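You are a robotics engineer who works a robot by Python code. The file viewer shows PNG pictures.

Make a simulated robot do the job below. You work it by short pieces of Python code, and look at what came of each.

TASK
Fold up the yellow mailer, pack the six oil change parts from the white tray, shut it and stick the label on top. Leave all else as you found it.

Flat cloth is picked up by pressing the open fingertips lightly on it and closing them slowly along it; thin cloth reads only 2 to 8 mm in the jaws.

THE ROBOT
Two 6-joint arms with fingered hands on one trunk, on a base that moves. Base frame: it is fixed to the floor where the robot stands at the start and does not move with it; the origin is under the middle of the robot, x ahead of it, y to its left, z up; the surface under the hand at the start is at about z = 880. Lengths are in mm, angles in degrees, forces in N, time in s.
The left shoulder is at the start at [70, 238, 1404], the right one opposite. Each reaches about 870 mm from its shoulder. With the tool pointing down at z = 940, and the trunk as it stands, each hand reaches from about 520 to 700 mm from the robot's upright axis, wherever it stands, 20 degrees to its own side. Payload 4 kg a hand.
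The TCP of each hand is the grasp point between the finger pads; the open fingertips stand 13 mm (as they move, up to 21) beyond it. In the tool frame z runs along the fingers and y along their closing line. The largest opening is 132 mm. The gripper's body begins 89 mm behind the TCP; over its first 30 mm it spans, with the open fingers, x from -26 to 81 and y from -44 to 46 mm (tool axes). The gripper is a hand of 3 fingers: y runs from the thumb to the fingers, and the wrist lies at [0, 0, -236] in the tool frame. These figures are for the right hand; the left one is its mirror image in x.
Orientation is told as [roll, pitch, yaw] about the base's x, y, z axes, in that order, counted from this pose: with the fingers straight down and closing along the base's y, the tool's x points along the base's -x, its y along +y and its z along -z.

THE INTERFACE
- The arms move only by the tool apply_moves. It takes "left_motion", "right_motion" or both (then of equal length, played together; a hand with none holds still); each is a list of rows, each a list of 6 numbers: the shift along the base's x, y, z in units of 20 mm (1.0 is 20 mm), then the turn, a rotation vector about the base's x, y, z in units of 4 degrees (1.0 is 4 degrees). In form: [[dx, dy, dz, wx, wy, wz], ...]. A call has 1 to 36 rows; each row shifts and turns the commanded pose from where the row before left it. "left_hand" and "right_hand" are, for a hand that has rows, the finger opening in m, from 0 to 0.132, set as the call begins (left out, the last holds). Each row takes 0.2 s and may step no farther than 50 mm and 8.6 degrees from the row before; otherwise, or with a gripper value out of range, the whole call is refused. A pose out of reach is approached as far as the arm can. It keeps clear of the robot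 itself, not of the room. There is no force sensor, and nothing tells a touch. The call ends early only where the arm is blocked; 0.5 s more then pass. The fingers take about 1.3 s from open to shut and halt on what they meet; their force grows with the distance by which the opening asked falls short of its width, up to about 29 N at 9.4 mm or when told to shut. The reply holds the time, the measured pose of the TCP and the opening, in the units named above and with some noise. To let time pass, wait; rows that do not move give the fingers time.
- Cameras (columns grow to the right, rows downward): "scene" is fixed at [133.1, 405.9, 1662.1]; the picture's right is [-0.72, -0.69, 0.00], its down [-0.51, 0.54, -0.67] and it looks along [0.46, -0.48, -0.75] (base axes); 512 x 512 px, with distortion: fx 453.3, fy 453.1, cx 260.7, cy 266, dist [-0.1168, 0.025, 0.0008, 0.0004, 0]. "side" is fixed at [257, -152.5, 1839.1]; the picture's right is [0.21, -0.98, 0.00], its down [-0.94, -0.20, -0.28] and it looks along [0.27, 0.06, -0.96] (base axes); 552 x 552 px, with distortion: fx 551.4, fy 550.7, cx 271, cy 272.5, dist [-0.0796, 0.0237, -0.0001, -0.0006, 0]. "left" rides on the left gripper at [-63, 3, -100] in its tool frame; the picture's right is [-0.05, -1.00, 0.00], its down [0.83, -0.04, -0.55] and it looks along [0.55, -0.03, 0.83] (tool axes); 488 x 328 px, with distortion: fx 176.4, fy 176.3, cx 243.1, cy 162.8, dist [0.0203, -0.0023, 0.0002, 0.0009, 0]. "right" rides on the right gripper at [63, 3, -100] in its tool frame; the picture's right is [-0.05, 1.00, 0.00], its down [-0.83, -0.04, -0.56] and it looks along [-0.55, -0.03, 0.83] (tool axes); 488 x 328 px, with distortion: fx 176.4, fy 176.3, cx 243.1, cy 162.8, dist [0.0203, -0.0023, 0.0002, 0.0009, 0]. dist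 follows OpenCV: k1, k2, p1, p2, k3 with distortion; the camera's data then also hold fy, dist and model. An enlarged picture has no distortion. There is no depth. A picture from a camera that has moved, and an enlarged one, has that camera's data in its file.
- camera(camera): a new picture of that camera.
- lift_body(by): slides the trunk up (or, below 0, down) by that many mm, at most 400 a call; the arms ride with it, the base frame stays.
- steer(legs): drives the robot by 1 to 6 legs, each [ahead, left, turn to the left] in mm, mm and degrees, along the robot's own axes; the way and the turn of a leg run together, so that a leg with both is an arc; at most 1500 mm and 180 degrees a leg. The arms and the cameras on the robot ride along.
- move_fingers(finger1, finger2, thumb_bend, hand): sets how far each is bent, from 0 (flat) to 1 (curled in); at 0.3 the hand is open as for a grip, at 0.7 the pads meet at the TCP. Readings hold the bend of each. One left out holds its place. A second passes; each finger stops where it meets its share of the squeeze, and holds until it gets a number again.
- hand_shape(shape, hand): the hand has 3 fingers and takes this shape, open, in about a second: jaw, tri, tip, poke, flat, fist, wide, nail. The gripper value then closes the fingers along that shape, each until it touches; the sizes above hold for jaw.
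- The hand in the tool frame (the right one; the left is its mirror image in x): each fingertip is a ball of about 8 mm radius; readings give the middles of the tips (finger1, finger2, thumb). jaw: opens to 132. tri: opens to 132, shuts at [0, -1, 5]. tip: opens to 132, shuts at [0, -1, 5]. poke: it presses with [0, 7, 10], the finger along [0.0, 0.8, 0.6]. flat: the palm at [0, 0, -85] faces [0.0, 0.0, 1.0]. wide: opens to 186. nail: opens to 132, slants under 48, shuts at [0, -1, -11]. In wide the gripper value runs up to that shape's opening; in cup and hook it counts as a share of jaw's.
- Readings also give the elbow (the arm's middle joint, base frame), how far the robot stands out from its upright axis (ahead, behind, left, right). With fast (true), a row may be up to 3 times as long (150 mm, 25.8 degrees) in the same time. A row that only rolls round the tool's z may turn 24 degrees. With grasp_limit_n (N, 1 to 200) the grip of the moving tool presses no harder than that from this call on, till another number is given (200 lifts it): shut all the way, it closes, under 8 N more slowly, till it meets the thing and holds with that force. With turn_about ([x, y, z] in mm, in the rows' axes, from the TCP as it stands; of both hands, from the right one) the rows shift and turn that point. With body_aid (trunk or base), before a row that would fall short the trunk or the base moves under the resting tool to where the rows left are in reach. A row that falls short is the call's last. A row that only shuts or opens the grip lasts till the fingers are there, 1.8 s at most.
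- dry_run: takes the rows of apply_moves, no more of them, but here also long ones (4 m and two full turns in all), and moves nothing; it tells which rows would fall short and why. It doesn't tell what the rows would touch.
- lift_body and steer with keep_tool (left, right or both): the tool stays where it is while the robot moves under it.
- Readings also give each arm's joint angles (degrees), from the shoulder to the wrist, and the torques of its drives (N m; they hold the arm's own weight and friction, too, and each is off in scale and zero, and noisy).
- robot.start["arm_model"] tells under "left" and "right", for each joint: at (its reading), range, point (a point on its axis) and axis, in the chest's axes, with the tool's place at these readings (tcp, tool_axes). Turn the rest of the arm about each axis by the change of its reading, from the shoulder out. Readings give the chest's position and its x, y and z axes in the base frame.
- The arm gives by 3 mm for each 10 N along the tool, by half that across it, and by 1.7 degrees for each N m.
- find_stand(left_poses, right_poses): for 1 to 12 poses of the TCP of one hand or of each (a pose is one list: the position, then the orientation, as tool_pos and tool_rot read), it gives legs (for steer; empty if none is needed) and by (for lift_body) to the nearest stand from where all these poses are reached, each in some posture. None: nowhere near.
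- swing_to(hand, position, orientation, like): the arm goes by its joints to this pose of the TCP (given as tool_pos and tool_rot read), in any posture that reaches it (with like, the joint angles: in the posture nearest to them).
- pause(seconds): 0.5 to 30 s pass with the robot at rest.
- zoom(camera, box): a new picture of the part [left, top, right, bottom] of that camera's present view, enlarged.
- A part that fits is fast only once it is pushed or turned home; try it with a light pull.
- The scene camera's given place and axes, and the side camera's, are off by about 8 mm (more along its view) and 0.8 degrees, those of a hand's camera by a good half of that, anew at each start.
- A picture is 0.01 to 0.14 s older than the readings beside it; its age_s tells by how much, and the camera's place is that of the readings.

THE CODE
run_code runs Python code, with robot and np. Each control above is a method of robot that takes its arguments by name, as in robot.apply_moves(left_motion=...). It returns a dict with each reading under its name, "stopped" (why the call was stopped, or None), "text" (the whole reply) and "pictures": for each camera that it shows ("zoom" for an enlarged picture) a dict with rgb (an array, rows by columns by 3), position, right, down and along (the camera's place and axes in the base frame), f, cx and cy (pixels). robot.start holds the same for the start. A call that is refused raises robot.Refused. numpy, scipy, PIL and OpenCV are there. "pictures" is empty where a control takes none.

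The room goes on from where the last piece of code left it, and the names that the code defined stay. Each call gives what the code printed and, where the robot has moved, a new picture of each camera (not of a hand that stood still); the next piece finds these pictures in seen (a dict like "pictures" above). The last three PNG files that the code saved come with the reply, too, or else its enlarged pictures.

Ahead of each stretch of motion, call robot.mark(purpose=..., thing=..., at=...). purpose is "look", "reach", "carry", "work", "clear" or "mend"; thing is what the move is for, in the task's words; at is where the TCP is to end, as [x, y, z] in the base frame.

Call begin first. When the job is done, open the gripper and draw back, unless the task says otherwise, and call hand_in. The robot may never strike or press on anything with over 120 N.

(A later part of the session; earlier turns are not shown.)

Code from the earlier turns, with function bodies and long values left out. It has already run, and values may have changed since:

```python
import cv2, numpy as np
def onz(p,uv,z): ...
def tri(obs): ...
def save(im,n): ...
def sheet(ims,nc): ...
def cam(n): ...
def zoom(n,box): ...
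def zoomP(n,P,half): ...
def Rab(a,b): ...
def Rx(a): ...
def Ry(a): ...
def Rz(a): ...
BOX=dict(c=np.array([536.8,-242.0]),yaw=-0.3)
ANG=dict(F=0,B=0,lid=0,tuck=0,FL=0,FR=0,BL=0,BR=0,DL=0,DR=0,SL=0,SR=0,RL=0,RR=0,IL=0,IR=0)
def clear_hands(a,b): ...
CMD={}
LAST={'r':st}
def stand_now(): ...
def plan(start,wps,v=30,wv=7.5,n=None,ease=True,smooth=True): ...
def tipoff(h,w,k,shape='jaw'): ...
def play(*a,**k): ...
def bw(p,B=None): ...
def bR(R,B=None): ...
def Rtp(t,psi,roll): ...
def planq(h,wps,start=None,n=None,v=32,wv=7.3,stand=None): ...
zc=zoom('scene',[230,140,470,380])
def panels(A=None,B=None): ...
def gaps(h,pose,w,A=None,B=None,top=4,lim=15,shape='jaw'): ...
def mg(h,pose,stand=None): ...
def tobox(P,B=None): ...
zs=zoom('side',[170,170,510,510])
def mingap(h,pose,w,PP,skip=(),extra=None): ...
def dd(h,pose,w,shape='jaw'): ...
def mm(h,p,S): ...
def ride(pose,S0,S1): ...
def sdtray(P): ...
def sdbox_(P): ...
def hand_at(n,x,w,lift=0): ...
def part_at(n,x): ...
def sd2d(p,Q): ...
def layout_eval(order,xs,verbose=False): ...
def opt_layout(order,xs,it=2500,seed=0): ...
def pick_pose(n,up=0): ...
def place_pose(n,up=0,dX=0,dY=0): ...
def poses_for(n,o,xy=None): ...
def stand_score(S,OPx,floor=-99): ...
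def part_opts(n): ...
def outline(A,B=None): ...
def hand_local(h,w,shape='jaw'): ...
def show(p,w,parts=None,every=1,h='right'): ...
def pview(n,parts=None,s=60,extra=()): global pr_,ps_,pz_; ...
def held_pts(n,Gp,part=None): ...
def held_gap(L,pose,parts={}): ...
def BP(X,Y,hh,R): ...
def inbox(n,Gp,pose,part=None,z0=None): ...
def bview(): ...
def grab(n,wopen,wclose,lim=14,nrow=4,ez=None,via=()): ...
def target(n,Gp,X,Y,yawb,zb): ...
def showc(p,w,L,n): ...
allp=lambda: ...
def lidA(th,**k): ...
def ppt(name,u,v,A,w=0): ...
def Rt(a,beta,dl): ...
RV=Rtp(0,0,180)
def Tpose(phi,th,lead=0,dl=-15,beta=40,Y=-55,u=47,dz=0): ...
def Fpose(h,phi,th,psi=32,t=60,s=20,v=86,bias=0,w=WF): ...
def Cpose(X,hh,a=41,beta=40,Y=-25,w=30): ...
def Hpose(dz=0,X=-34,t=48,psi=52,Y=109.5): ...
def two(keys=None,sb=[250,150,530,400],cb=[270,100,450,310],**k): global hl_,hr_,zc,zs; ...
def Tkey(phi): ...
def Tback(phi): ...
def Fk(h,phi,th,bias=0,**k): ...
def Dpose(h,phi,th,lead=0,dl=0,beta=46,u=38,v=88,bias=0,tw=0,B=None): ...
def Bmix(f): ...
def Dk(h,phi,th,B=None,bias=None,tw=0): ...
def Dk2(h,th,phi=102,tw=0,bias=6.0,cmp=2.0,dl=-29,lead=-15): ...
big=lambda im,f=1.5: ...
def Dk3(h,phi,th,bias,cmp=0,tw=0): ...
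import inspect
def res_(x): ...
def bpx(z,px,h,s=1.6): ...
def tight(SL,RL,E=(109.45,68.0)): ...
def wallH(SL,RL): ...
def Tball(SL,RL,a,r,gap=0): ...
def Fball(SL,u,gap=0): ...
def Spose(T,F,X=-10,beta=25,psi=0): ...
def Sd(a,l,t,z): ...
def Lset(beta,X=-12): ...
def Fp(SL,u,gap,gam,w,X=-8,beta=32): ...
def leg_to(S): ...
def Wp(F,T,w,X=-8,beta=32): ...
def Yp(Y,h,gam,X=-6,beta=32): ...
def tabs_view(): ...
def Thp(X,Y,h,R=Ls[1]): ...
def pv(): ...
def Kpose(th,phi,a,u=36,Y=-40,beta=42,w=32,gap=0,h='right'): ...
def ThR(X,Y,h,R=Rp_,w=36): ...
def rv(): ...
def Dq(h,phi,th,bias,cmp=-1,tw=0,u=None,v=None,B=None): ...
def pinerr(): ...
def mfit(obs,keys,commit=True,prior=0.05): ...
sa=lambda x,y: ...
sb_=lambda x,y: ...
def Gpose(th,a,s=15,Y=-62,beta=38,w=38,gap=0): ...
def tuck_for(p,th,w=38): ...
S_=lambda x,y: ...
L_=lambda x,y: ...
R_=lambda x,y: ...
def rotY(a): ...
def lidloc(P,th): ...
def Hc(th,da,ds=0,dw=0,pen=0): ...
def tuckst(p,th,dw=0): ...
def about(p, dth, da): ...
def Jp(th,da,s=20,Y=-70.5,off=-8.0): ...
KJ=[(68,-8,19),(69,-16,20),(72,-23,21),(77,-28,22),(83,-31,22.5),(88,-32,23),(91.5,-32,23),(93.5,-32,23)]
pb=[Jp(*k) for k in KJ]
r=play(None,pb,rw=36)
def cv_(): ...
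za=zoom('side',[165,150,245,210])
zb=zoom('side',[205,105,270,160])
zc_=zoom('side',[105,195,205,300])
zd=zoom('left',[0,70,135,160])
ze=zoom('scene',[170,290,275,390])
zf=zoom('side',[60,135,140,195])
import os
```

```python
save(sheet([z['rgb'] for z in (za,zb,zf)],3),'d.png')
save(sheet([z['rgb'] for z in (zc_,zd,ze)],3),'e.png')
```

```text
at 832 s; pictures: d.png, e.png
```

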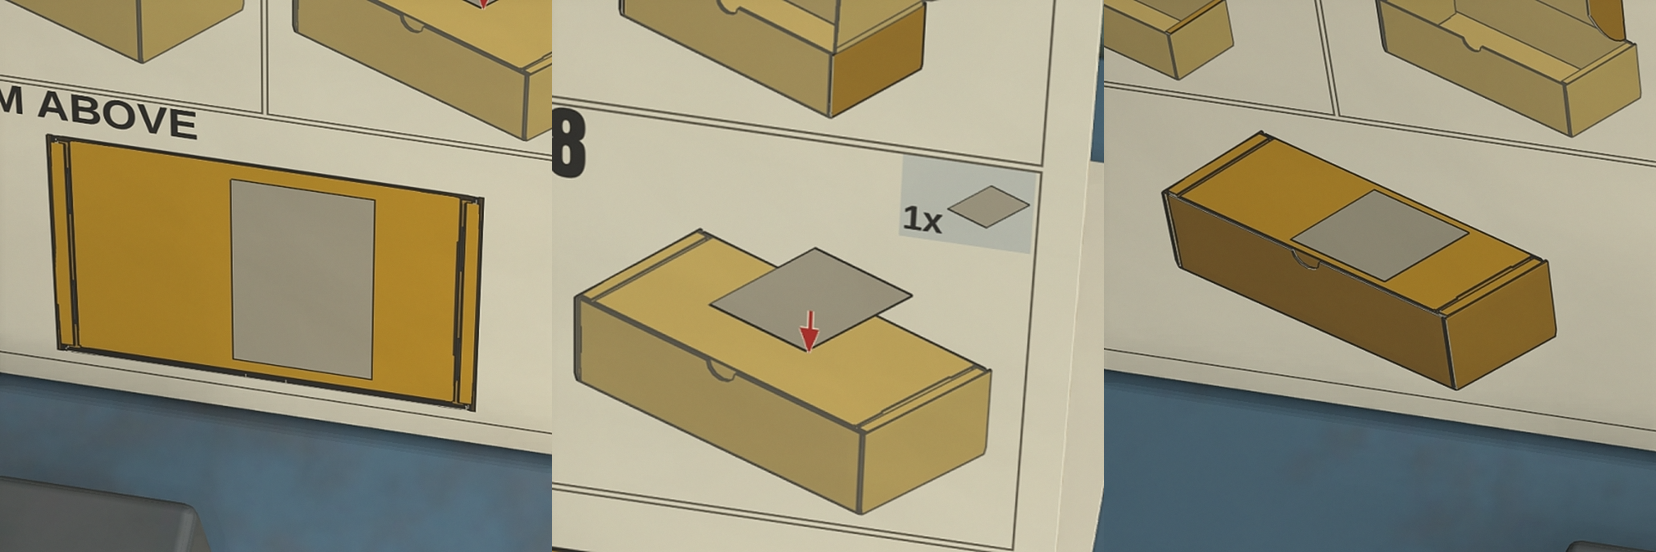

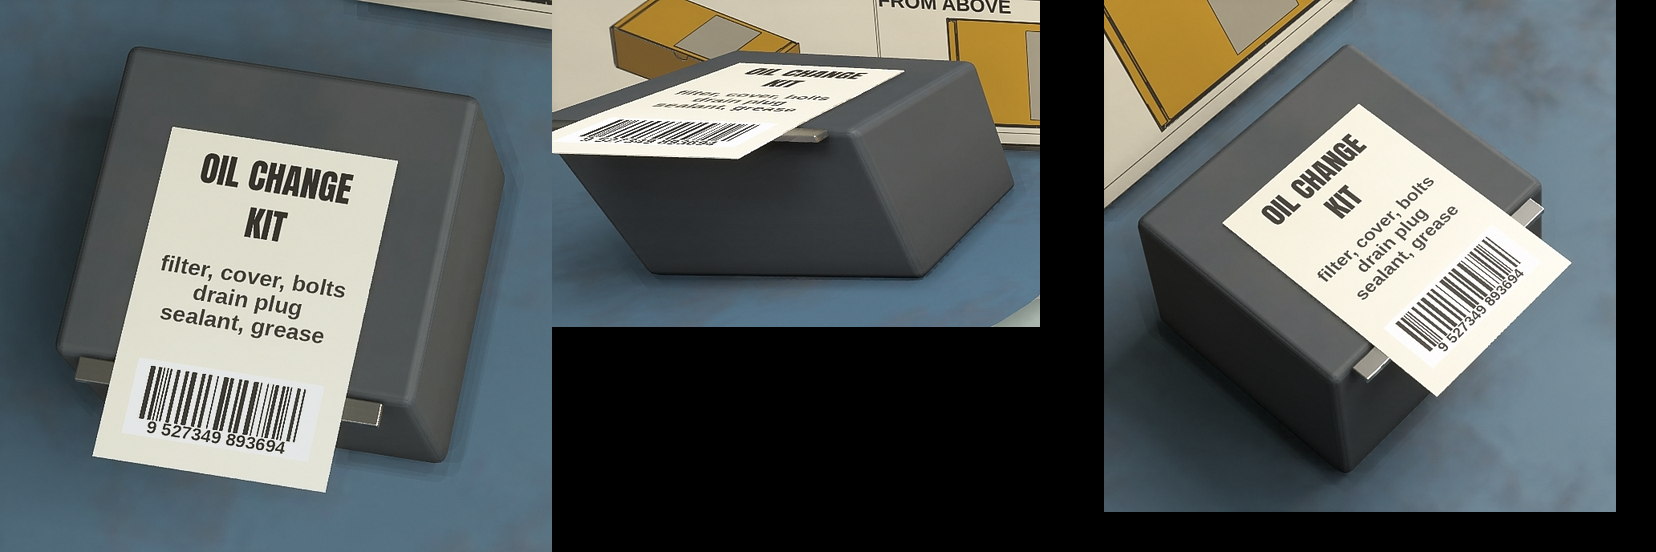

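```python
Hm=cv2.getPerspectiveTransform(np.float32([(47,134),(484,198),(475,411),(58,349)]),np.float32([(67.5,114.5),(67.5,-114.5),(-67.5,-114.5),(-67.5,114.5)]))
print(np.round(cv2.perspectiveTransform(np.float32([[(231,180),(375,200),(372,380),(233,359)]]),Hm)[0],1))
# label corners, two fixed cameras
cs=[(172,127),(398,161),(326,492),(93,456)]; ce=[(1223-1104,221),(1359-1104,104),(1572-1104,264),(1438-1104,397)]
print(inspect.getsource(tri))
LC=np.array([tri([zc_,ze],[a,b])[0] if isinstance(tri([zc_,ze],[a,b]),tuple) else tri([zc_,ze],[a,b]) for a,b in zip(cs,ce)]); print(np.round(LC,1))
print([np.round(np.ravel(onz(zc_,p,953.5)),1) for p in ((77,379),(381,425))],[np.round(np.ravel(onz(zd,p,955.3)),1) for p in ((737-552,159),(904-552,70),(738-552,63))])
```

```text
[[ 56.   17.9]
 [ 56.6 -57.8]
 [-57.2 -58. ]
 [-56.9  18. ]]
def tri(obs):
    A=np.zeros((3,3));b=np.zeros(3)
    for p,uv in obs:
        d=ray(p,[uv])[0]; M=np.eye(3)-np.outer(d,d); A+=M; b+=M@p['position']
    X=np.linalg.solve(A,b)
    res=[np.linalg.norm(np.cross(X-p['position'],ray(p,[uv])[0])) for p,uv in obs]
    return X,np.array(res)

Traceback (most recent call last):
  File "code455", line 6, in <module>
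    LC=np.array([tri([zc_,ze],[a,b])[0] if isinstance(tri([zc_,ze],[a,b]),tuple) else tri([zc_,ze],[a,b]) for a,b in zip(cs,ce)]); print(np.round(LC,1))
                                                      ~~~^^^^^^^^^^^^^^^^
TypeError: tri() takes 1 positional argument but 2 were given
at 832 s; pictures: none, as the robot has not moved
```

```python
LC=[tri([(zc_,a),(ze,b)]) for a,b in zip(cs,ce)]
for x,e in LC: print(np.round(x,1),np.round(e,1))
print('with left cam',[np.round(tri([(zc_,a),(ze,b),(zd,c)])[0],1) for a,b,c in ((cs[0],ce[0],(738-552,63)),(cs[1],ce[1],(904-552,70)),(cs[2],ce[2],(737-552,159)))])
LC=np.array([x for x,e in LC]); LAB=dict(c=LC.mean(0),yaw=float(np.degrees(np.arctan2(*((LC[0]+LC[1]-LC[2]-LC[3])[[1,0]]))))); print(LAB)
print('bar front',[np.round(Rz(-LAB['yaw'])@(np.ravel(onz(zc_,p,LAB['c'][2]-1))-LAB['c']),1) for p in ((77,379),(381,425),(80,357))])
RH=Rab([1,0,0],[0,0,1])
def grip_rel(dl,yg=12,ug=12): R=Rz(dl)@RH; return (np.array([-57+ug,yg,0.])-R@[0,0,4.5],R)
def on_label(T,g): return (T[0]+T[1]@g[0],T[1]@g[1])
def lab_on_box(sig,B=None,X=57.5,Y=-20,dz=0):
    B=B or BOX; R=bR(Ry(sig),B); return (bw([X,Y,71.6+dz],B)-R@[57,0,0],R)
TL=(LAB['c'],Rz(LAB['yaw']))
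ACL={**ANG,'lid':90,'B':90,'tuck':90,'DL':88,'DR':88}
for dl in (-25,-35,-45):
    for sig in (18,22,26):
        print(dl,sig,gaps('left',on_label(lab_on_box(sig),grip_rel(dl)),0,ACL,top=2,lim=30))
def Bpiv(psi):
    pv_=bw((-38,-72,0)); return dict(c=(pv_-Rz(psi)@[-38,-72,0])[:2],yaw=psi)
def Rpin(B,X=44,Y=-40,a=25,beta=52,h=82,w=0):
    R=Rz(B['yaw'])@Ry(-a)@Rx(beta)@RV; return (bw([X,Y,h],B)-R@tipoff('right',w,'f2'),R)
out=[]
for psi in (0,8,16):
  B=Bpiv(psi)
  for dl in (-30,-42):
    g=grip_rel(dl); pk=on_label(TL,g); Ls_=[pk,(pk[0]-50*pk[1][:,2]+[0,0,10],pk[1]),(pk[0]+[-10,0,40],pk[1]),on_label(lab_on_box(23,B),g)]
    for x in (-140,-100,-60):
      for y in range(-520,-339,30):
        for hd in (0,8,16,24):
          for z in (-250,-180,-110,-40):
            S=(x,y,hd,z); m=mm('left',Ls_[3],S)
            if m<0: continue
            m2=min(mm('left',p,S) for p in Ls_[:3]); m3=max(mm('right',Rpin(B,beta=b),S) for b in (45,60))
            out.append((round(min(m,m2,m3),1),psi,dl,S,round(m),round(m2),round(m3)))
out.sort(reverse=True)
for o in out[:20]: print(o)
```

```text
[555.7 152.9 956.7] [0. 0.]
[560.2  77.2 955.1] [0.2 0.2]
[446.6  71.2 953.8] [0.3 0.3]
[442.1 147.  954.8] [0.3 0.3]
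with left cam [array([555.8, 152.9, 956.5]), array([560.1,  77.1, 956.1]), array([446.5,  71.1, 954.6])]
{'c': array([501.15, 112.09, 955.09]), 'yaw': 3.017229456904151}
bar front [array([-32.4,  49.4,  -1. ]), array([-31.8, -50.7,  -1. ]), array([-25. ,  50.2,  -1. ])]
-25 18 [(2.1, 'lid', 'th', 128, 0), (2.1, 'tuck', 'th', -13, 0)]
-25 22 [(10.4, 'lid', 'th', 127, 0), (10.5, 'tuck', 'th', -21, 0)]
-25 26 [(18.6, 'lid', 'th', 125, 0), (18.8, 'tuck', 'th', -30, 0)]
-35 18 [(1.6, 'lid', 'th', 127, 1), (1.8, 'tuck', 'th', -13, 1)]
-35 22 [(9.9, 'lid', 'th', 126, 1), (10.1, 'tuck', 'th', -21, 1)]
-35 26 [(18.0, 'lid', 'th', 124, 1), (18.3, 'tuck', 'th', -29, 1)]
-45 18 [(0.8, 'F', 'th', 80, -14), (0.8, 'lid', 'th', 131, 9)]
-45 22 [(9.1, 'lid', 'th', 124, 4), (9.2, 'tuck', 'th', -20, 9)]
-45 26 [(17.1, 'lid', 'th', 122, 4), (17.5, 'tuck', 'th', -29, 9)]
(12.8, 0, -42, (-140, -400, 0, -180), 21, 13, 14)
(10.3, 8, -42, (-140, -430, 0, -250), 18, 14, 10)
(9.4, 0, -30, (-140, -490, 8, -250), 15, 9, 12)
(8.7, 0, -42, (-140, -430, 0, -250), 25, 14, 9)
(6.9, 0, -30, (-140, -430, 0, -110), 15, 7, 9)
(6.8, 0, -42, (-100, -460, 8, -250), 22, 7, 10)
(5.8, 0, -42, (-100, -400, 0, -110), 22, 6, 6)
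(5.3, 0, -42, (-140, -370, 0, -110), 5, 6, 18)
(4.7, 0, -42, (-140, -400, 0, -250), 21, 5, 13)
(4.1, 8, -42, (-60, -460, 8, -250), 5, 16, 4)
(3.8, 0, -42, (-60, -370, 0, -40), 4, 4, 10)
(3.6, 8, -42, (-100, -460, 8, -250), 4, 7, 14)
(3.6, 0, -42, (-60, -430, 8, -180), 4, 15, 10)
(3.2, 8, -42, (-100, -400, 0, -110), 3, 6, 11)
(3.1, 0, -42, (-140, -430, 8, -250), 3, 8, 20)
(2.8, 0, -42, (-100, -430, 8, -180), 3, 6, 18)
(2.5, 0, -42, (-100, -370, 0, -110), 2, 8, 15)
(2.3, 16, -30, (-140, -490, 0, -180), 11, 2, 3)
(2.2, 16, -42, (-140, -460, 0, -250), 13, 2, 8)
(2.2, 8, -42, (-60, -460, 8, -180), 9, 3, 2)
at 832 s; pictures: none, as the robot has not moved
```

```python
ANG.update(lid=90.5,tuck=90); E3=bR(np.eye(3)); ax,ay,az=E3.T
Ls=CMD['left']; tho=np.array(LAST['r']['left_fingertips'][2]); RL_=Ls[1]
def LT(X,Y,h,B=None,R=None):
    R=RL_ if R is None else R; return (bw([X,Y,h],B)-R@tho,R)
B0_=dict(BOX)
W=[LT(-96,120,80),LT(-86,90,54),LT(-78,88,52)]
p1=plan(Ls,W,v=22)
p2=[LT(-75.5,88,52,Bpiv(ps)) for ps in (24,20.5,16.5,12.5,8.5,5,3)]
for p in p1: print(np.round(tobox(p[0])),mg('left',p)[0],gaps('left',p,38,top=2,lim=20))
for ps,p in zip((24,20.5,16.5,12.5,8.5,5,3),p2): print(ps,np.round(p[0]),mg('left',p),gaps('left',p,38,B=Bpiv(ps),top=3,lim=25))
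print(Bpiv(3))
```

```text
[-86. 179. 112.] 31 []
[-87. 167.  99.] 29 []
[-86. 155.  87.] 27 []
[-84. 143.  75.] 26 [(15.7, 'F', 'thtip', 74, -116), (16.1, 'FL', 'thtip', -24, 74)]
[-82. 129.  63.] 24 [(12.4, 'F', 'thtip', 62, -102), (14.0, 'FL', 'thtip', -22, 62)]
[-75. 118.  54.] 23 [(5.5, 'F', 'thtip', 53, -91), (11.9, 'tuck', 'thtip', 16, 91)]
[-67. 116.  52.] 22 [(-2.4, 'F', 'thtip', 50, -89), (3.9, 'tuck', 'thtip', 18, 89)]
24 [ 351. -228.  932.] (22, [3, 0, 55, 129, -40, -48]) [(-4.8, 'F', 'thtip', 50, -89), (1.5, 'tuck', 'thtip', 18, 89), (9.4, 'IL', 'thtip', 19, 73)]
20.5 [ 359. -222.  932.] (21, [5, 0, 53, 129, -41, -49]) [(-4.7, 'F', 'thtip', 50, -89), (1.6, 'tuck', 'thtip', 18, 89), (9.3, 'IL', 'thtip', 19, 73)]
16.5 [ 369. -216.  932.] (18, [7, 0, 50, 130, -41, -49]) [(-4.6, 'F', 'thtip', 50, -90), (1.7, 'tuck', 'thtip', 18, 90), (9.3, 'IL', 'thtip', 19, 73)]
12.5 [ 379. -211.  932.] (15, [10, 0, 46, 130, -41, -50]) [(-4.4, 'F', 'thtip', 50, -90), (1.9, 'tuck', 'thtip', 18, 90), (9.3, 'IL', 'thtip', 19, 73)]
8.5 [ 390. -206.  932.] (12, [13, 0, 42, 131, -42, -51]) [(-4.3, 'F', 'thtip', 50, -90), (2.0, 'tuck', 'thtip', 18, 90), (9.3, 'IL', 'thtip', 19, 73)]
5 [ 399. -203.  932.] (9, [16, 0, 39, 132, -43, -53]) [(-4.1, 'F', 'thtip', 50, -90), (2.2, 'tuck', 'thtip', 18, 90), (9.3, 'IL', 'thtip', 19, 74)]
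3 [ 405. -201.  932.] (7, [17, 0, 36, 133, -43, -54]) [(-4.0, 'F', 'thtip', 50, -90), (2.3, 'tuck', 'thtip', 18, 90), (9.3, 'IL', 'thtip', 19, 74)]
{'c': array([ 487.09, -315.21]), 'yaw': 3}
at 832 s; pictures: none, as the robot has not moved
```

```python
W=[LT(-97,120,80),LT(-89,91,55),LT(-80,88,52)]
pl=plan(Ls,W,v=22)+[LT(-76,88,52,Bpiv(ps)) for ps in (25,22,18,14,10,6.5,4,3)]
Rs=CMD['right']
robot.mark(purpose='mend',thing='yellow mailer (push it back from the bench edge)',at=[float(v) for v in pl[-1][0]])
r=play(pl,[(Rs[0]+2.5*az,Rs[1])])
BOX.update(Bpiv(3))
two(None,sb=[280,190,510,410],cb=[280,150,450,320])
```

```text
t 835.5 stopped None stand [ -98.7 -601.9   28.    49.7]
left [ 402.  -202.2  931. ] w 37.4 q [ 15   0  40 132 -42 -52]  err [-2.08 -1.12 -1.08] rot [-0.26  0.09  0.48]
right [ 423.4 -391.8  956.2] w 36.3 q [  8  -6  83  35 -65 -11]  err [1.04 0.95 6.35] rot [ 0.28 -0.59  0.28]
left [[-71.4, 144.4, 61.8], [-72.8, 143.4, 38.3], [-77.4, 89.8, 51.0]]
right [[-50.6, -54.4, 91.5], [-38.7, -70.2, 77.7], [-90.5, -77.2, 61.5]]
at 835 s; pictures: scene, left, side, a.png
```

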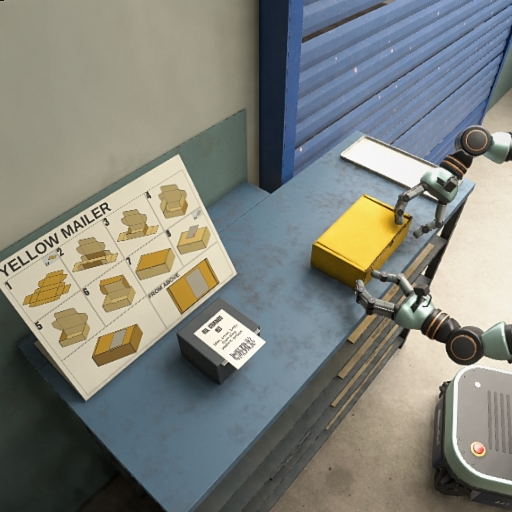

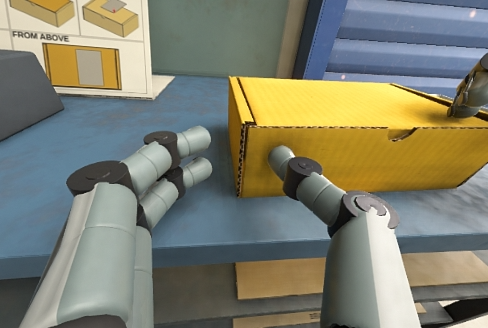

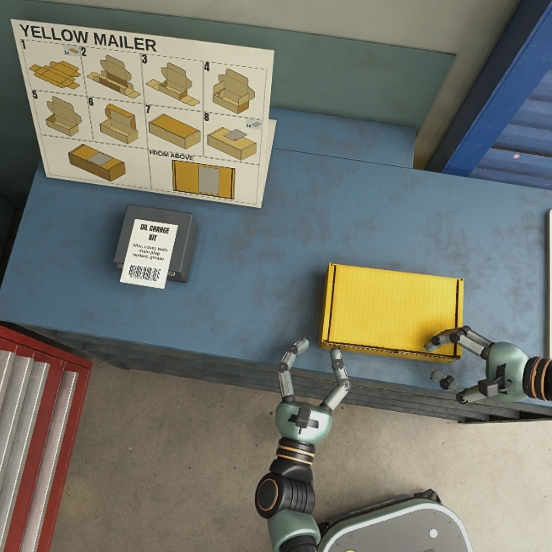

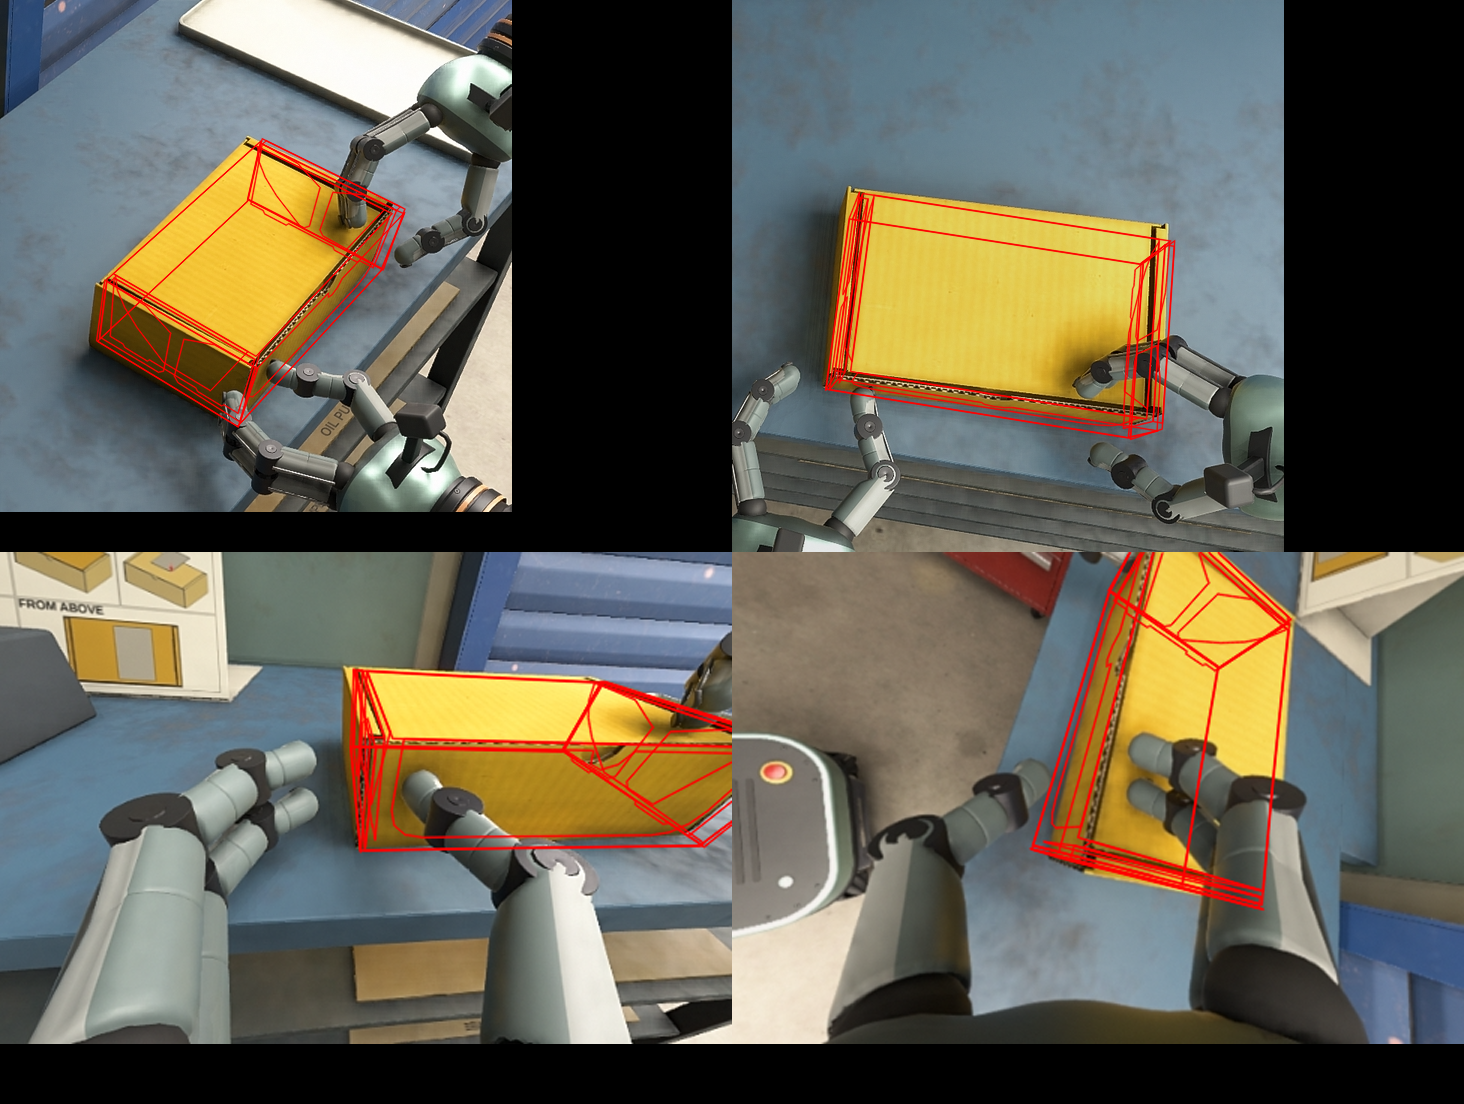

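```python
Ls=CMD['left']; Rs=CMD['right']; zt=Ls[1][:,2]
pl=plan(Ls,[(Ls[0]-22*zt+[0,0,4],Ls[1]),(Ls[0]-45*zt+[0,8,26],Ls[1])],n=5)
pr=[(Rs[0]+[0,0,d],Rs[1]) for d in (3,7,14,24,32)]
robot.mark(purpose='clear',thing='yellow mailer (shut lid)',at=[float(v) for v in pr[-1][0]])
r=play(pl,pr)
BOX.update(c=np.array([492.,-310.]),yaw=4.7)
two(None,sb=[290,220,490,400],cb=[290,160,440,310])
save(sheet([cv2.resize(z['rgb'],None,fx=1.4,fy=1.4,interpolation=cv2.INTER_CUBIC) for z in (zoomP('scene',bw((-55,100,70)),20),zoomP('side',bw((-55,95,70)),20),zoom('left',[210,100,420,230]),zoom('right',[170,120,320,240]))],2),'b.png')
```

```text
t 837.0 stopped None stand [ -98.7 -601.9   28.    49.4]
left [ 359.  -191.5  959.9] w 38.2 q [  3   3  62 124 -37 -38]  err [-0.19 -0.2  -0.75] rot [-0.25  0.09  0.58]
right [ 421.7 -391.7  983.6] w 36.1 q [  7  -6  89  33 -70  -7]  err [-0.66  1.05  1.75] rot [-0.02 -0.09  0.28]
left [[-114.4, 155.8, 90.7], [-115.8, 154.9, 67.2], [-121.9, 99.7, 79.9]]
right [[-59.1, -57.3, 118.7], [-47.7, -73.6, 104.8], [-99.9, -79.1, 89.1]]
at 837 s; pictures: scene, right, left, side, a.png, b.png
```

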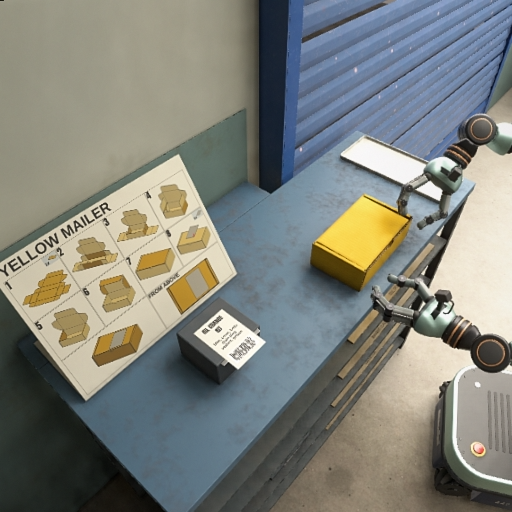

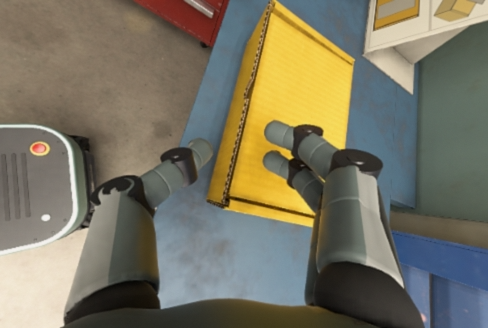

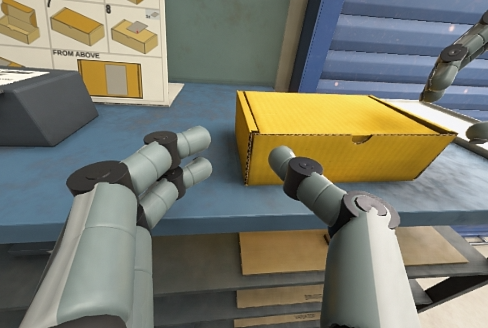

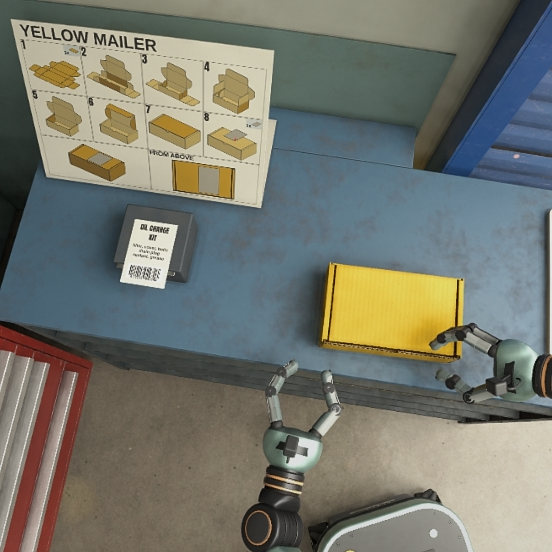

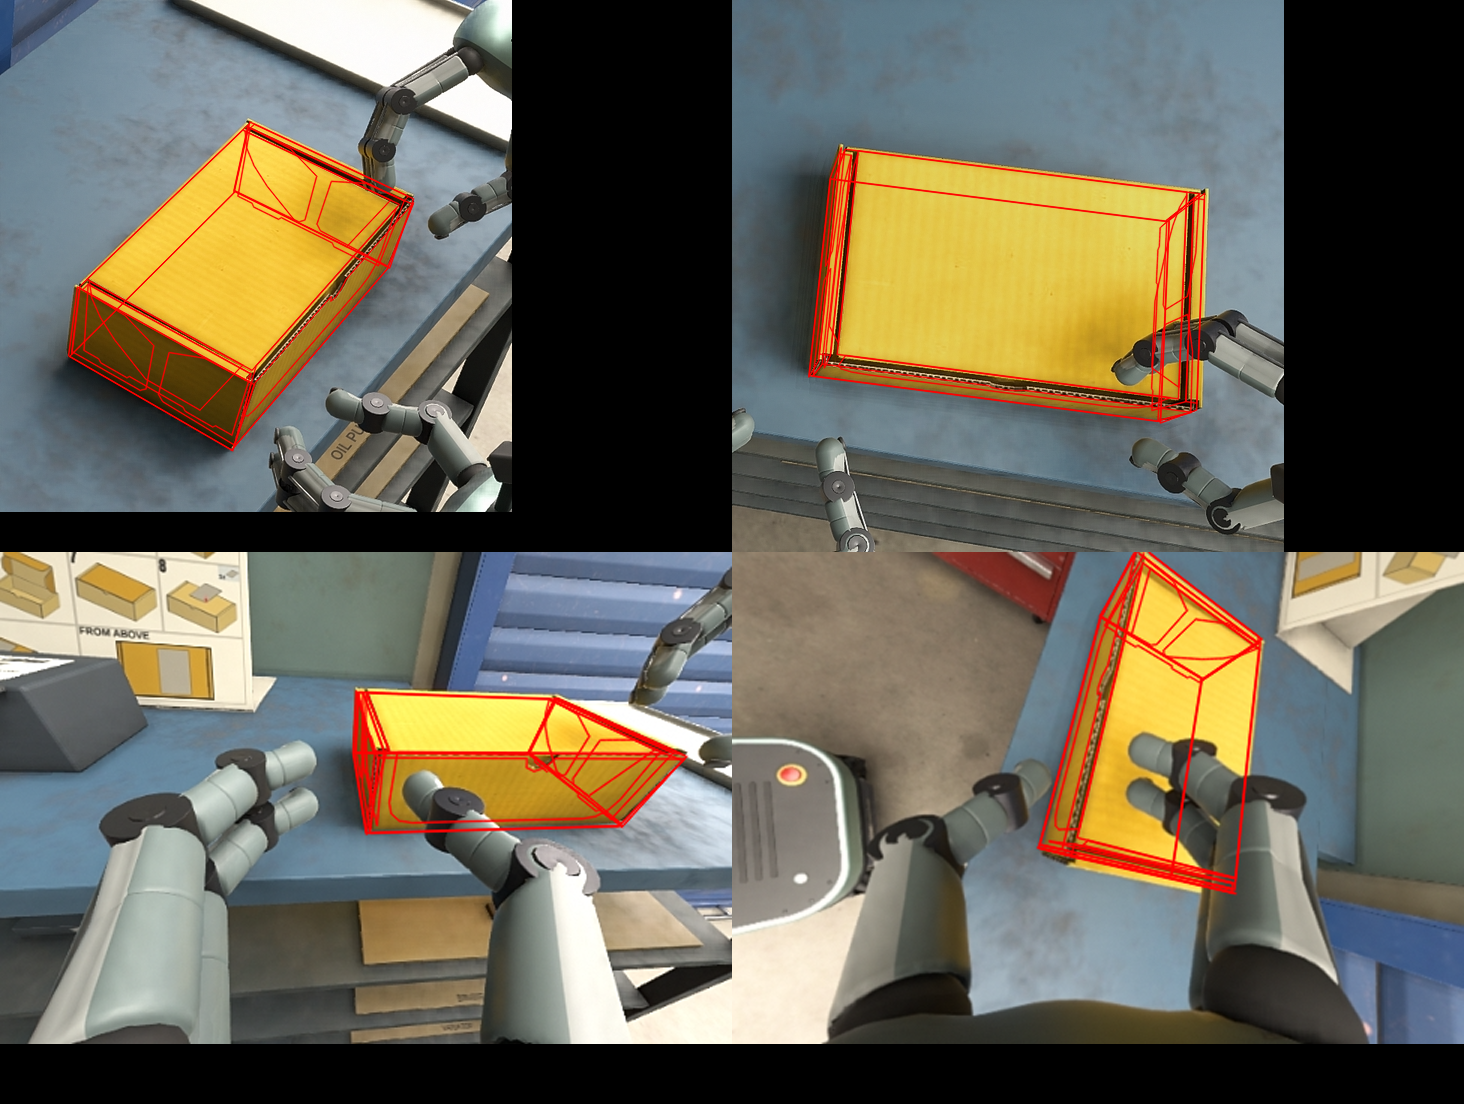

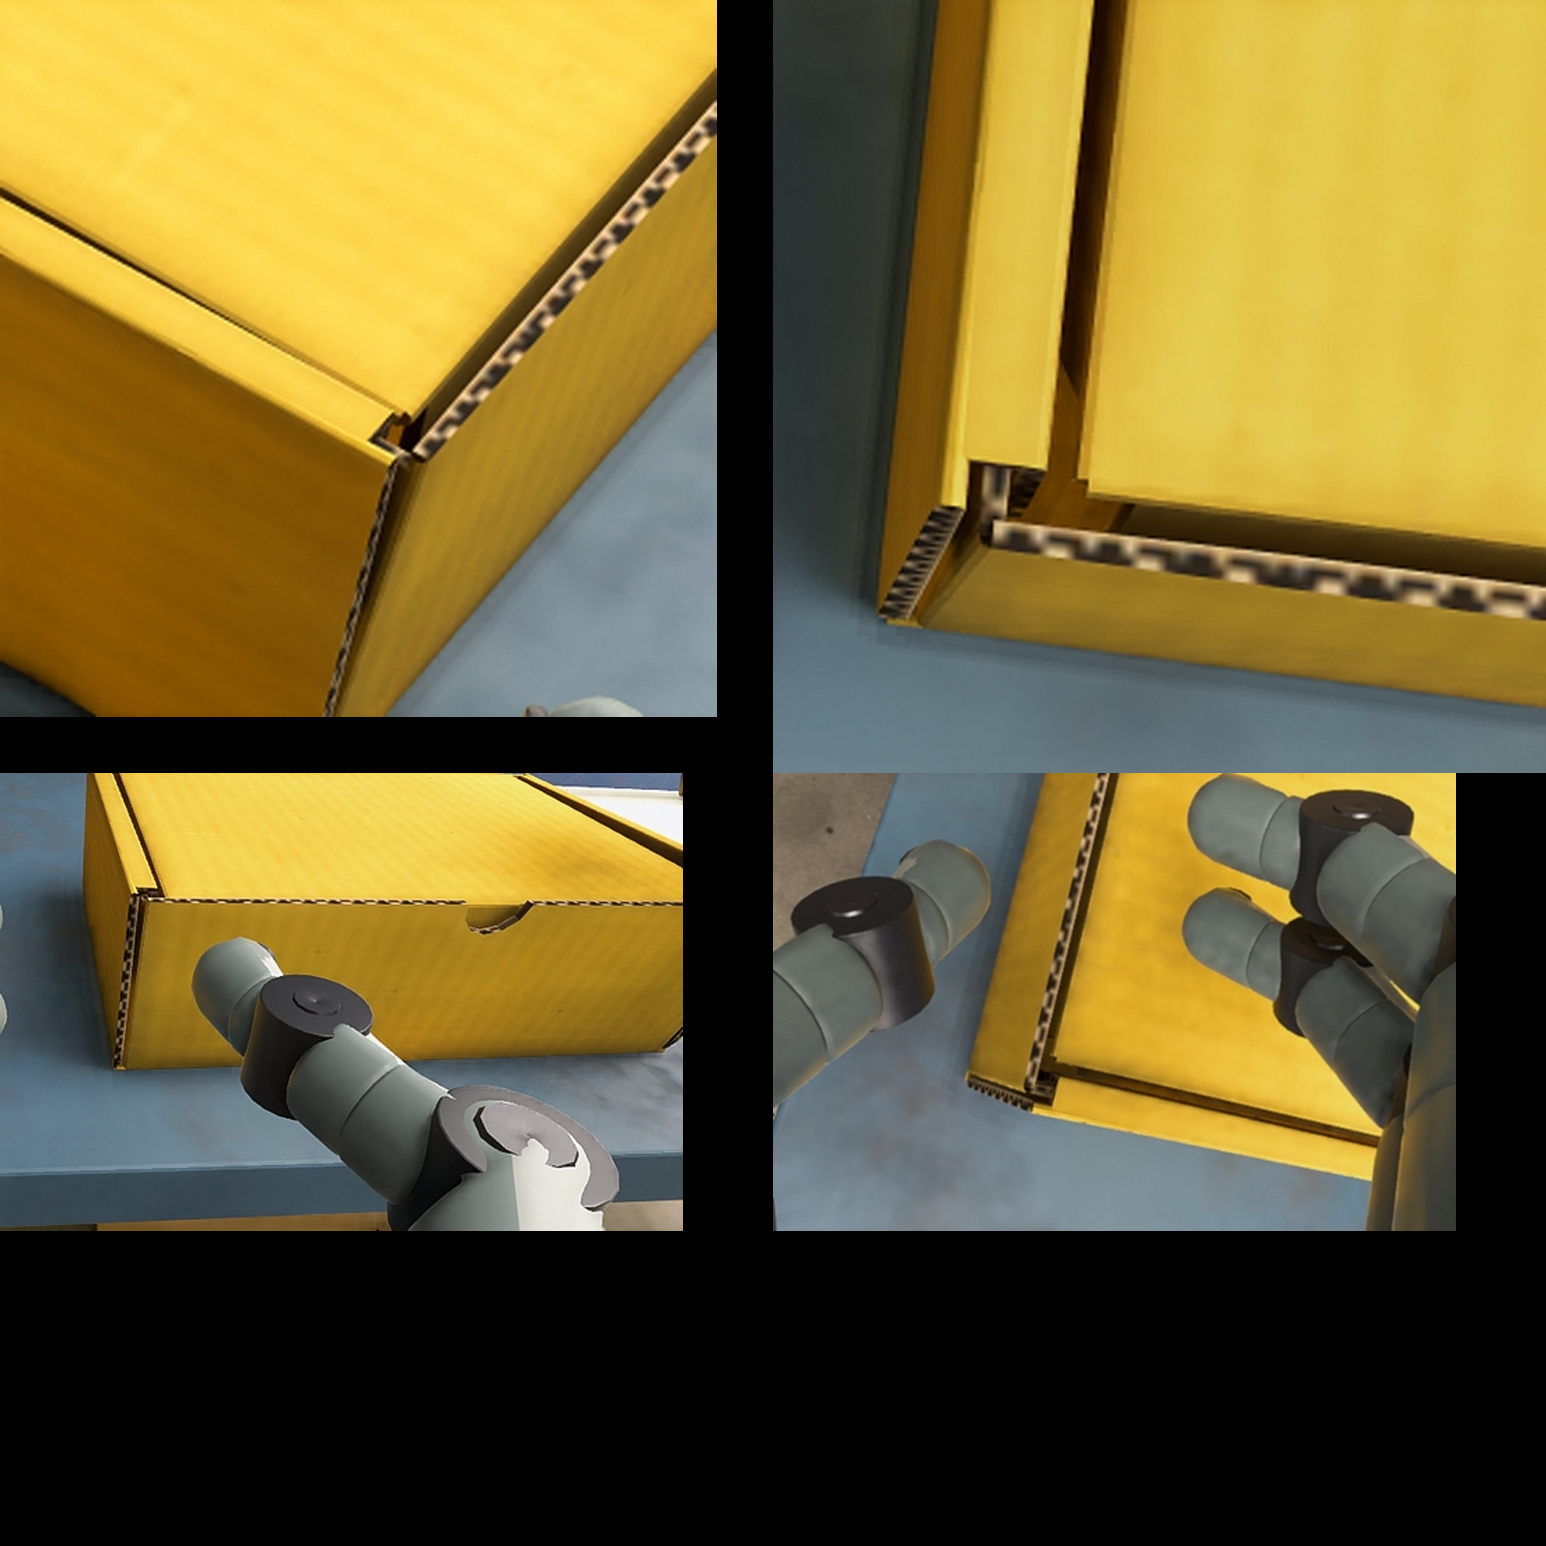

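```python
obs=[(zs,'SL',(69.5,-67.4),S_(843,146)),(zs,'SR',(69.5,67.4),S_(1206,190)),(zs,'SL',(-1,67.4,-1.2),S_(809,376)),(zs,'SR',(69.5,-67.4),S_(1198,408)),
 (zc,'SR',(69.5,67.4),(249,122)),(zc,'SL',(-1,-67.4,-1.2),(68,356)),(zc,'SL',(-1,67.4,-1.2),(232,450)),(zc,'SL',(69.5,-67.4),(77,288)),(zc,'SR',(69.5,-67.4),(412,198))]
mfit(obs,()); ANG.update(F=89,B=89.5,lid=90.5)
E3=bR(np.eye(3)); ax,ay,az=E3.T
def dab(B,X,Y,a=20,beta=48,h=82,w=0): return Rpin(B,X,Y,a,beta,h,w)
out=[]
for dl in (-35,-42):
    g=grip_rel(dl); pk=on_label(TL,g); pc=on_label(lab_on_box(22),g)
    Ls_=[pk,(pk[0]-55*pk[1][:,2]+[0,0,5],pk[1]),(pk[0]+[-15,0,45],pk[1]),pc]
    for x in (-170,-145,-120,-95):
      for y in range(-480,-369,20):
        for hd in (-4,0,4,8,12):
          for z in (-230,-190,-150,-110):
            S=(x,y,hd,z); m=mm('left',pc,S)
            if m<6: continue
            m2=min(mm('left',p,S) for p in Ls_[:3])
            if m2<6: continue
            m3=min(mm('right',dab(BOX,X,Y,beta=56),S) for X,Y in ((44,-35),(-35,-35)))
            out.append((round(min(m,m2,m3),1),dl,S,round(m),round(m2),round(m3)))
out.sort(reverse=True)
for o in out[:15]: print(o)
```

```text
box [ 492.8 -311.     4.9] {}
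[[-0.5, 0.5], [-0.3, 0.8], [-0.3, 0.1], [0.2, -0.0], [-0.3, -1.3], [-0.5, 0.2], [-0.2, 0.5], [0.2, -1.6], [0.4, -0.9]]
(7.9, -42, (-170, -400, 0, -230), 13, 14, 8)
(6.4, -42, (-170, -400, 0, -190), 13, 6, 7)
(1.7, -35, (-170, -420, 0, -230), 8, 8, 2)
(1.7, -42, (-170, -420, 0, -230), 24, 7, 2)
(1.3, -42, (-145, -400, 0, -230), 11, 10, 1)
(0.6, -35, (-170, -420, 0, -190), 10, 13, 1)
(-0.0, -42, (-145, -400, 0, -190), 13, 13, 0)
(-1.1, -42, (-170, -380, -4, -150), 21, 7, -1)
(-2.5, -42, (-120, -420, 4, -190), 6, 9, -3)
(-2.7, -42, (-170, -400, -4, -190), 27, 9, -3)
(-4.2, -35, (-170, -440, 0, -230), 23, 13, -4)
(-5.7, -42, (-145, -420, 0, -230), 24, 13, -6)
(-6.8, -35, (-145, -420, 0, -150), 11, 10, -7)
(-6.8, -42, (-120, -400, 0, -150), 14, 10, -7)
(-7.6, -42, (-170, -420, -4, -230), 26, 9, -8)
at 837 s; pictures: none, as the robot has not moved
```

```python
def dabR(X,Y,t=62,psi=90,h=79.5,w=0,B=None,roll=-90):
    R=bR(Rtp(t,psi,roll),B); return (bw([X,Y,h],B)-R@tipoff('right',w,'f2'),R)
print(np.round(Rtp(62,90,-90),2))
for t in (55,62,68): print(t,gaps('right',dabR(44,-38,t),0,top=3,lim=30),gaps('right',dabR(44,-38,t),30,top=3,lim=30))
out=[]
for dl in (-38,-45):
    g=grip_rel(dl); pk=on_label(TL,g); pc=on_label(lab_on_box(22),g)
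    Ls_=[pk,(pk[0]-55*pk[1][:,2]+[0,0,5],pk[1]),(pk[0]+[-15,0,45],pk[1]),pc]
    for x in (-170,-145,-120,-95,-70):
      for y in range(-440,-329,20):
        for hd in (-8,-4,0,4,8):
          for z in (-230,-190,-150,-110,-70):
            S=(x,y,hd,z); m=mm('left',pc,S)
            if m<6: continue
            m2=min(mm('left',p,S) for p in Ls_[:3])
            if m2<6: continue
            m3=max((min(mm('right',dabR(X,Y,64,ps),S) for X,Y in ((44,-40),(-30,-42))),ps) for ps in (80,95,110))
            out.append((round(min(m,m2,m3[0]),1),dl,S,round(m),round(m2),round(m3[0]),m3[1]))
out.sort(reverse=True)
for o in out[:15]: print(o)
```

```text
[[ 0.    1.    0.  ]
 [ 0.47 -0.    0.88]
 [ 0.88 -0.   -0.47]]
55 [(-0.4, 'lid', 'f2tip', 23, -37), (8.9, 'B', 'f2', 88, -52)] [(-0.4, 'lid', 'f2tip', 8, -38), (2.6, 'B', 'f2tip', 78, -38)]
62 [(-0.4, 'lid', 'f2tip', 23, -37), (7.1, 'B', 'f2', 86, -53), (25.8, 'DR', 'f2', -35, -2)] [(-0.4, 'lid', 'f2tip', 8, -38), (2.6, 'B', 'f2tip', 78, -38), (28.0, 'DR', 'f2', -36, -11)]
68 [(-0.4, 'lid', 'f2tip', 23, -37), (5.6, 'B', 'f2', 84, -54), (20.1, 'DR', 'f2', -30, -2)] [(-0.4, 'lid', 'f2tip', 8, -38), (2.1, 'B', 'f2tip', 80, -43), (22.5, 'DR', 'f2', -31, -11)]
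(11.9, -45, (-145, -400, 0, -230), 19, 14, 12, 80)
(9.5, -38, (-95, -440, 4, -190), 11, 10, 10, 95)
(9.5, -45, (-120, -420, 4, -230), 12, 9, 11, 80)
(9.3, -38, (-120, -440, 4, -230), 9, 15, 9, 95)
(9.2, -38, (-145, -440, 4, -230), 9, 11, 10, 80)
(8.6, -45, (-70, -420, 4, -190), 15, 9, 9, 95)
(8.6, -45, (-95, -420, 4, -230), 13, 14, 9, 95)
(7.9, -45, (-70, -440, 8, -230), 8, 10, 9, 95)
(7.7, -45, (-95, -420, 4, -190), 14, 8, 11, 95)
(7.3, -45, (-170, -380, 0, -230), 7, 15, 8, 80)
(7.1, -45, (-95, -440, 4, -230), 20, 7, 9, 95)
(7.0, -38, (-95, -440, 4, -150), 13, 7, 9, 95)
(7.0, -45, (-120, -380, 0, -150), 7, 11, 11, 80)
(6.6, -45, (-170, -400, 0, -230), 20, 7, 7, 80)
(6.3, -45, (-145, -380, 0, -190), 6, 14, 16, 80)
at 837 s; pictures: none, as the robot has not moved
```

```python
S1=(-100.,-434.,4.,-200.); DL_=-40; G=grip_rel(DL_); pk=on_label(TL,G); pc=on_label(lab_on_box(22),G)
PL1=(pk[0]-60*pk[1][:,2]+[0,0,12],pk[1]); PR1=dabR(44,-90,64,92,h=135)
for n,h,p in (('pre','left',PL1),('pick','left',pk),('lift','left',(pk[0]+[-15,0,45],pk[1])),('place','left',pc),('hover','right',PR1),('pin','right',dabR(44,-38,64,92)),('dab','right',dabR(-35,-40,64,92))):
    print(n,np.round(p[0]),mg(h,p,S1))
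print('disp',dd('left',PL1,34),dd('left',pk,34),mingap('left',pk,34,panels()),clear_hands(('left',*pc,0),('right',*dabR(44,-38,64,92),0)))
Sn=stand_now(); TLp=ride(PL1,S1,Sn); TRp=ride(PR1,S1,Sn); print(np.round(TLp[0]),np.round(TRp[0]))
Ls=CMD['left']; Rs=CMD['right']
pl=planq('left',[TLp],v=42,wv=8.0); pr=planq('right',[TRp],n=len(pl))
for a,b in zip(pl,pr): print(np.round(a[0]),mg('left',a),round(mingap('left',a,36,panels())),dd('left',a,36),'|',np.round(b[0]),mg('right',b),round(mingap('right',b,20,panels())))
play(pl,pr,dry=True)
```

```text
pre [404. 161. 967.] (13, [12, 58, 47, 151, -78, -102])
pick [452. 124. 955.] (16, [19, 51, 47, 141, -74, -100])
lift [ 437.  124. 1000.] (12, [10, 59, 60, 151, -67, -97])
place [ 453. -320.  991.] (11, [4, -5, 124, 40, -69, -22])
hover [ 536. -397. 1028.] (13, [53, -2, 59, 65, -101, 20])
pin [ 531. -345.  973.] (15, [51, -7, 53, 59, -95, 14])
dab [ 453. -354.  973.] (9, [34, -10, 82, 58, -103, 24])
disp 29.4 13.0 16.77076245312071 ('f1tip-th', 45.5)
[ 120.  146. 1216.] [ 467. -309. 1277.]
[ 350. -175.  962.] (28, [4, 6, 60, 125, -40, -41]) 53 218.2 | [ 426. -385.  991.] (8, [10, -6, 87, 35, -71, -6]) 26
[ 333. -142.  968.] (27, [5, 10, 59, 128, -43, -47]) 79 198.4 | [ 434. -372. 1010.] (8, [14, -5, 84, 38, -74, -4]) 41
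[ 314. -109.  977.] (26, [6, 15, 58, 130, -46, -52]) 97 186.0 | [ 441. -359. 1030.] (10, [18, -5, 82, 40, -76, -1]) 61
[296. -77. 989.] (25, [6, 19, 56, 132, -50, -57]) 114 180.2 | [ 447. -349. 1051.] (13, [21, -5, 79, 43, -79, 1]) 83
[ 277.  -46. 1004.] (23, [7, 24, 55, 134, -53, -62]) 134 182.0 | [ 452. -339. 1073.] (16, [25, -4, 77, 45, -82, 3]) 105
[ 259.  -16. 1021.] (22, [8, 28, 54, 136, -56, -67]) 156 193.6 | [ 456. -331. 1096.] (18, [29, -4, 75, 48, -84, 5]) 128
[ 240.   12. 1041.] (21, [8, 32, 53, 138, -59, -72]) 180 213.2 | [ 460. -324. 1119.] (19, [32, -4, 73, 50, -86, 7]) 150
[ 222.   38. 1063.] (20, [9, 36, 52, 140, -62, -77]) 206 235.2 | [ 463. -319. 1143.] (19, [36, -3, 70, 53, -89, 9]) 173
[ 203.   62. 1087.] (19, [9, 40, 51, 142, -65, -81]) 234 256.6 | [ 465. -314. 1167.] (19, [39, -3, 68, 55, -91, 11]) 197
[ 184.   85. 1113.] (18, [10, 44, 50, 144, -68, -86]) 264 282.2 | [ 467. -311. 1192.] (20, [42, -3, 66, 57, -93, 13]) 220
[ 166.  105. 1141.] (17, [11, 48, 49, 146, -71, -91]) 294 309.6 | [ 468. -310. 1216.] (19, [45, -3, 64, 60, -96, 15]) 244
[ 148.  123. 1170.] (16, [11, 52, 48, 148, -73, -95]) 326 338.7 | [ 468. -309. 1241.] (17, [49, -2, 62, 62, -98, 17]) 268
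[ 129.  139. 1201.] (14, [12, 56, 47, 150, -76, -100]) 359 369.5 | [ 467. -309. 1265.] (14, [52, -2, 60, 64, -100, 19]) 292
[ 120.  146. 1216.] (13, [12, 58, 47, 151, -78, -102]) 376 385.7 | [ 467. -309. 1277.] (13, [53, -2, 59, 65, -101, 20]) 305
in reach
at 837 s; pictures: scene, side
```

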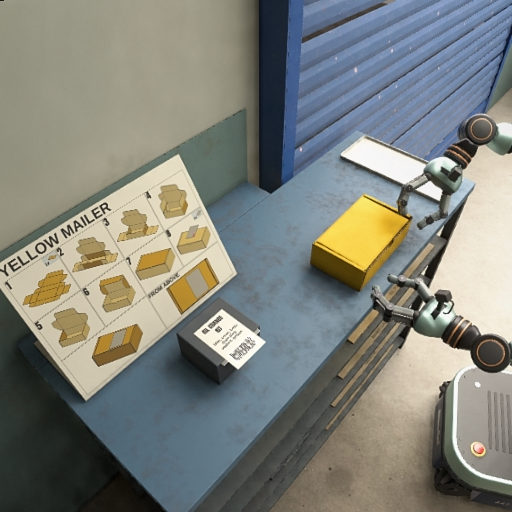

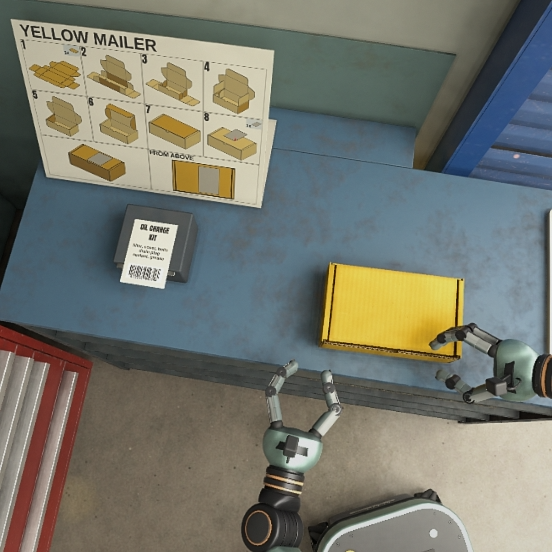

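```python
s_=cam('side'); r_=cam('right')
print(tri([(s_,(92,363)),(r_,(219,19))]))
print([np.round(np.ravel(onz(s_,(92,363),z))) for z in (0,100,200)],[np.round(np.ravel(onz(s_,(0,325),z))) for z in (600,700,800)])
save(sheet([zoom('side',[0,300,200,500])['rgb'],zoom('right',[110,0,260,100])['rgb']],2),'a.png')
W_=[]
for f in np.linspace(0,1,6):
    S=tuple(np.array(Sn)*(1-f)+np.array(S1[:3]+(Sn[3],))*f); p=ride(TLp,Sn,S); W_.append(np.round(p[0]-236*p[1][:,2]).tolist())
print(W_)
```

```text
(array([330.15, 346.54, 390.58]), array([5.84, 5.84]))
[array([340., 478.,   0.]), array([336., 444., 100.]), array([332., 410., 200.])] [array([352., 512., 600.]), array([346., 459., 700.]), array([339., 406., 800.])]
[[-110.0, 199.0, 1216.0], [-43.0, 231.0, 1216.0], [23.0, 257.0, 1216.0], [89.0, 278.0, 1216.0], [153.0, 293.0, 1216.0], [216.0, 302.0, 1216.0]]
at 837 s; pictures: a.png
```

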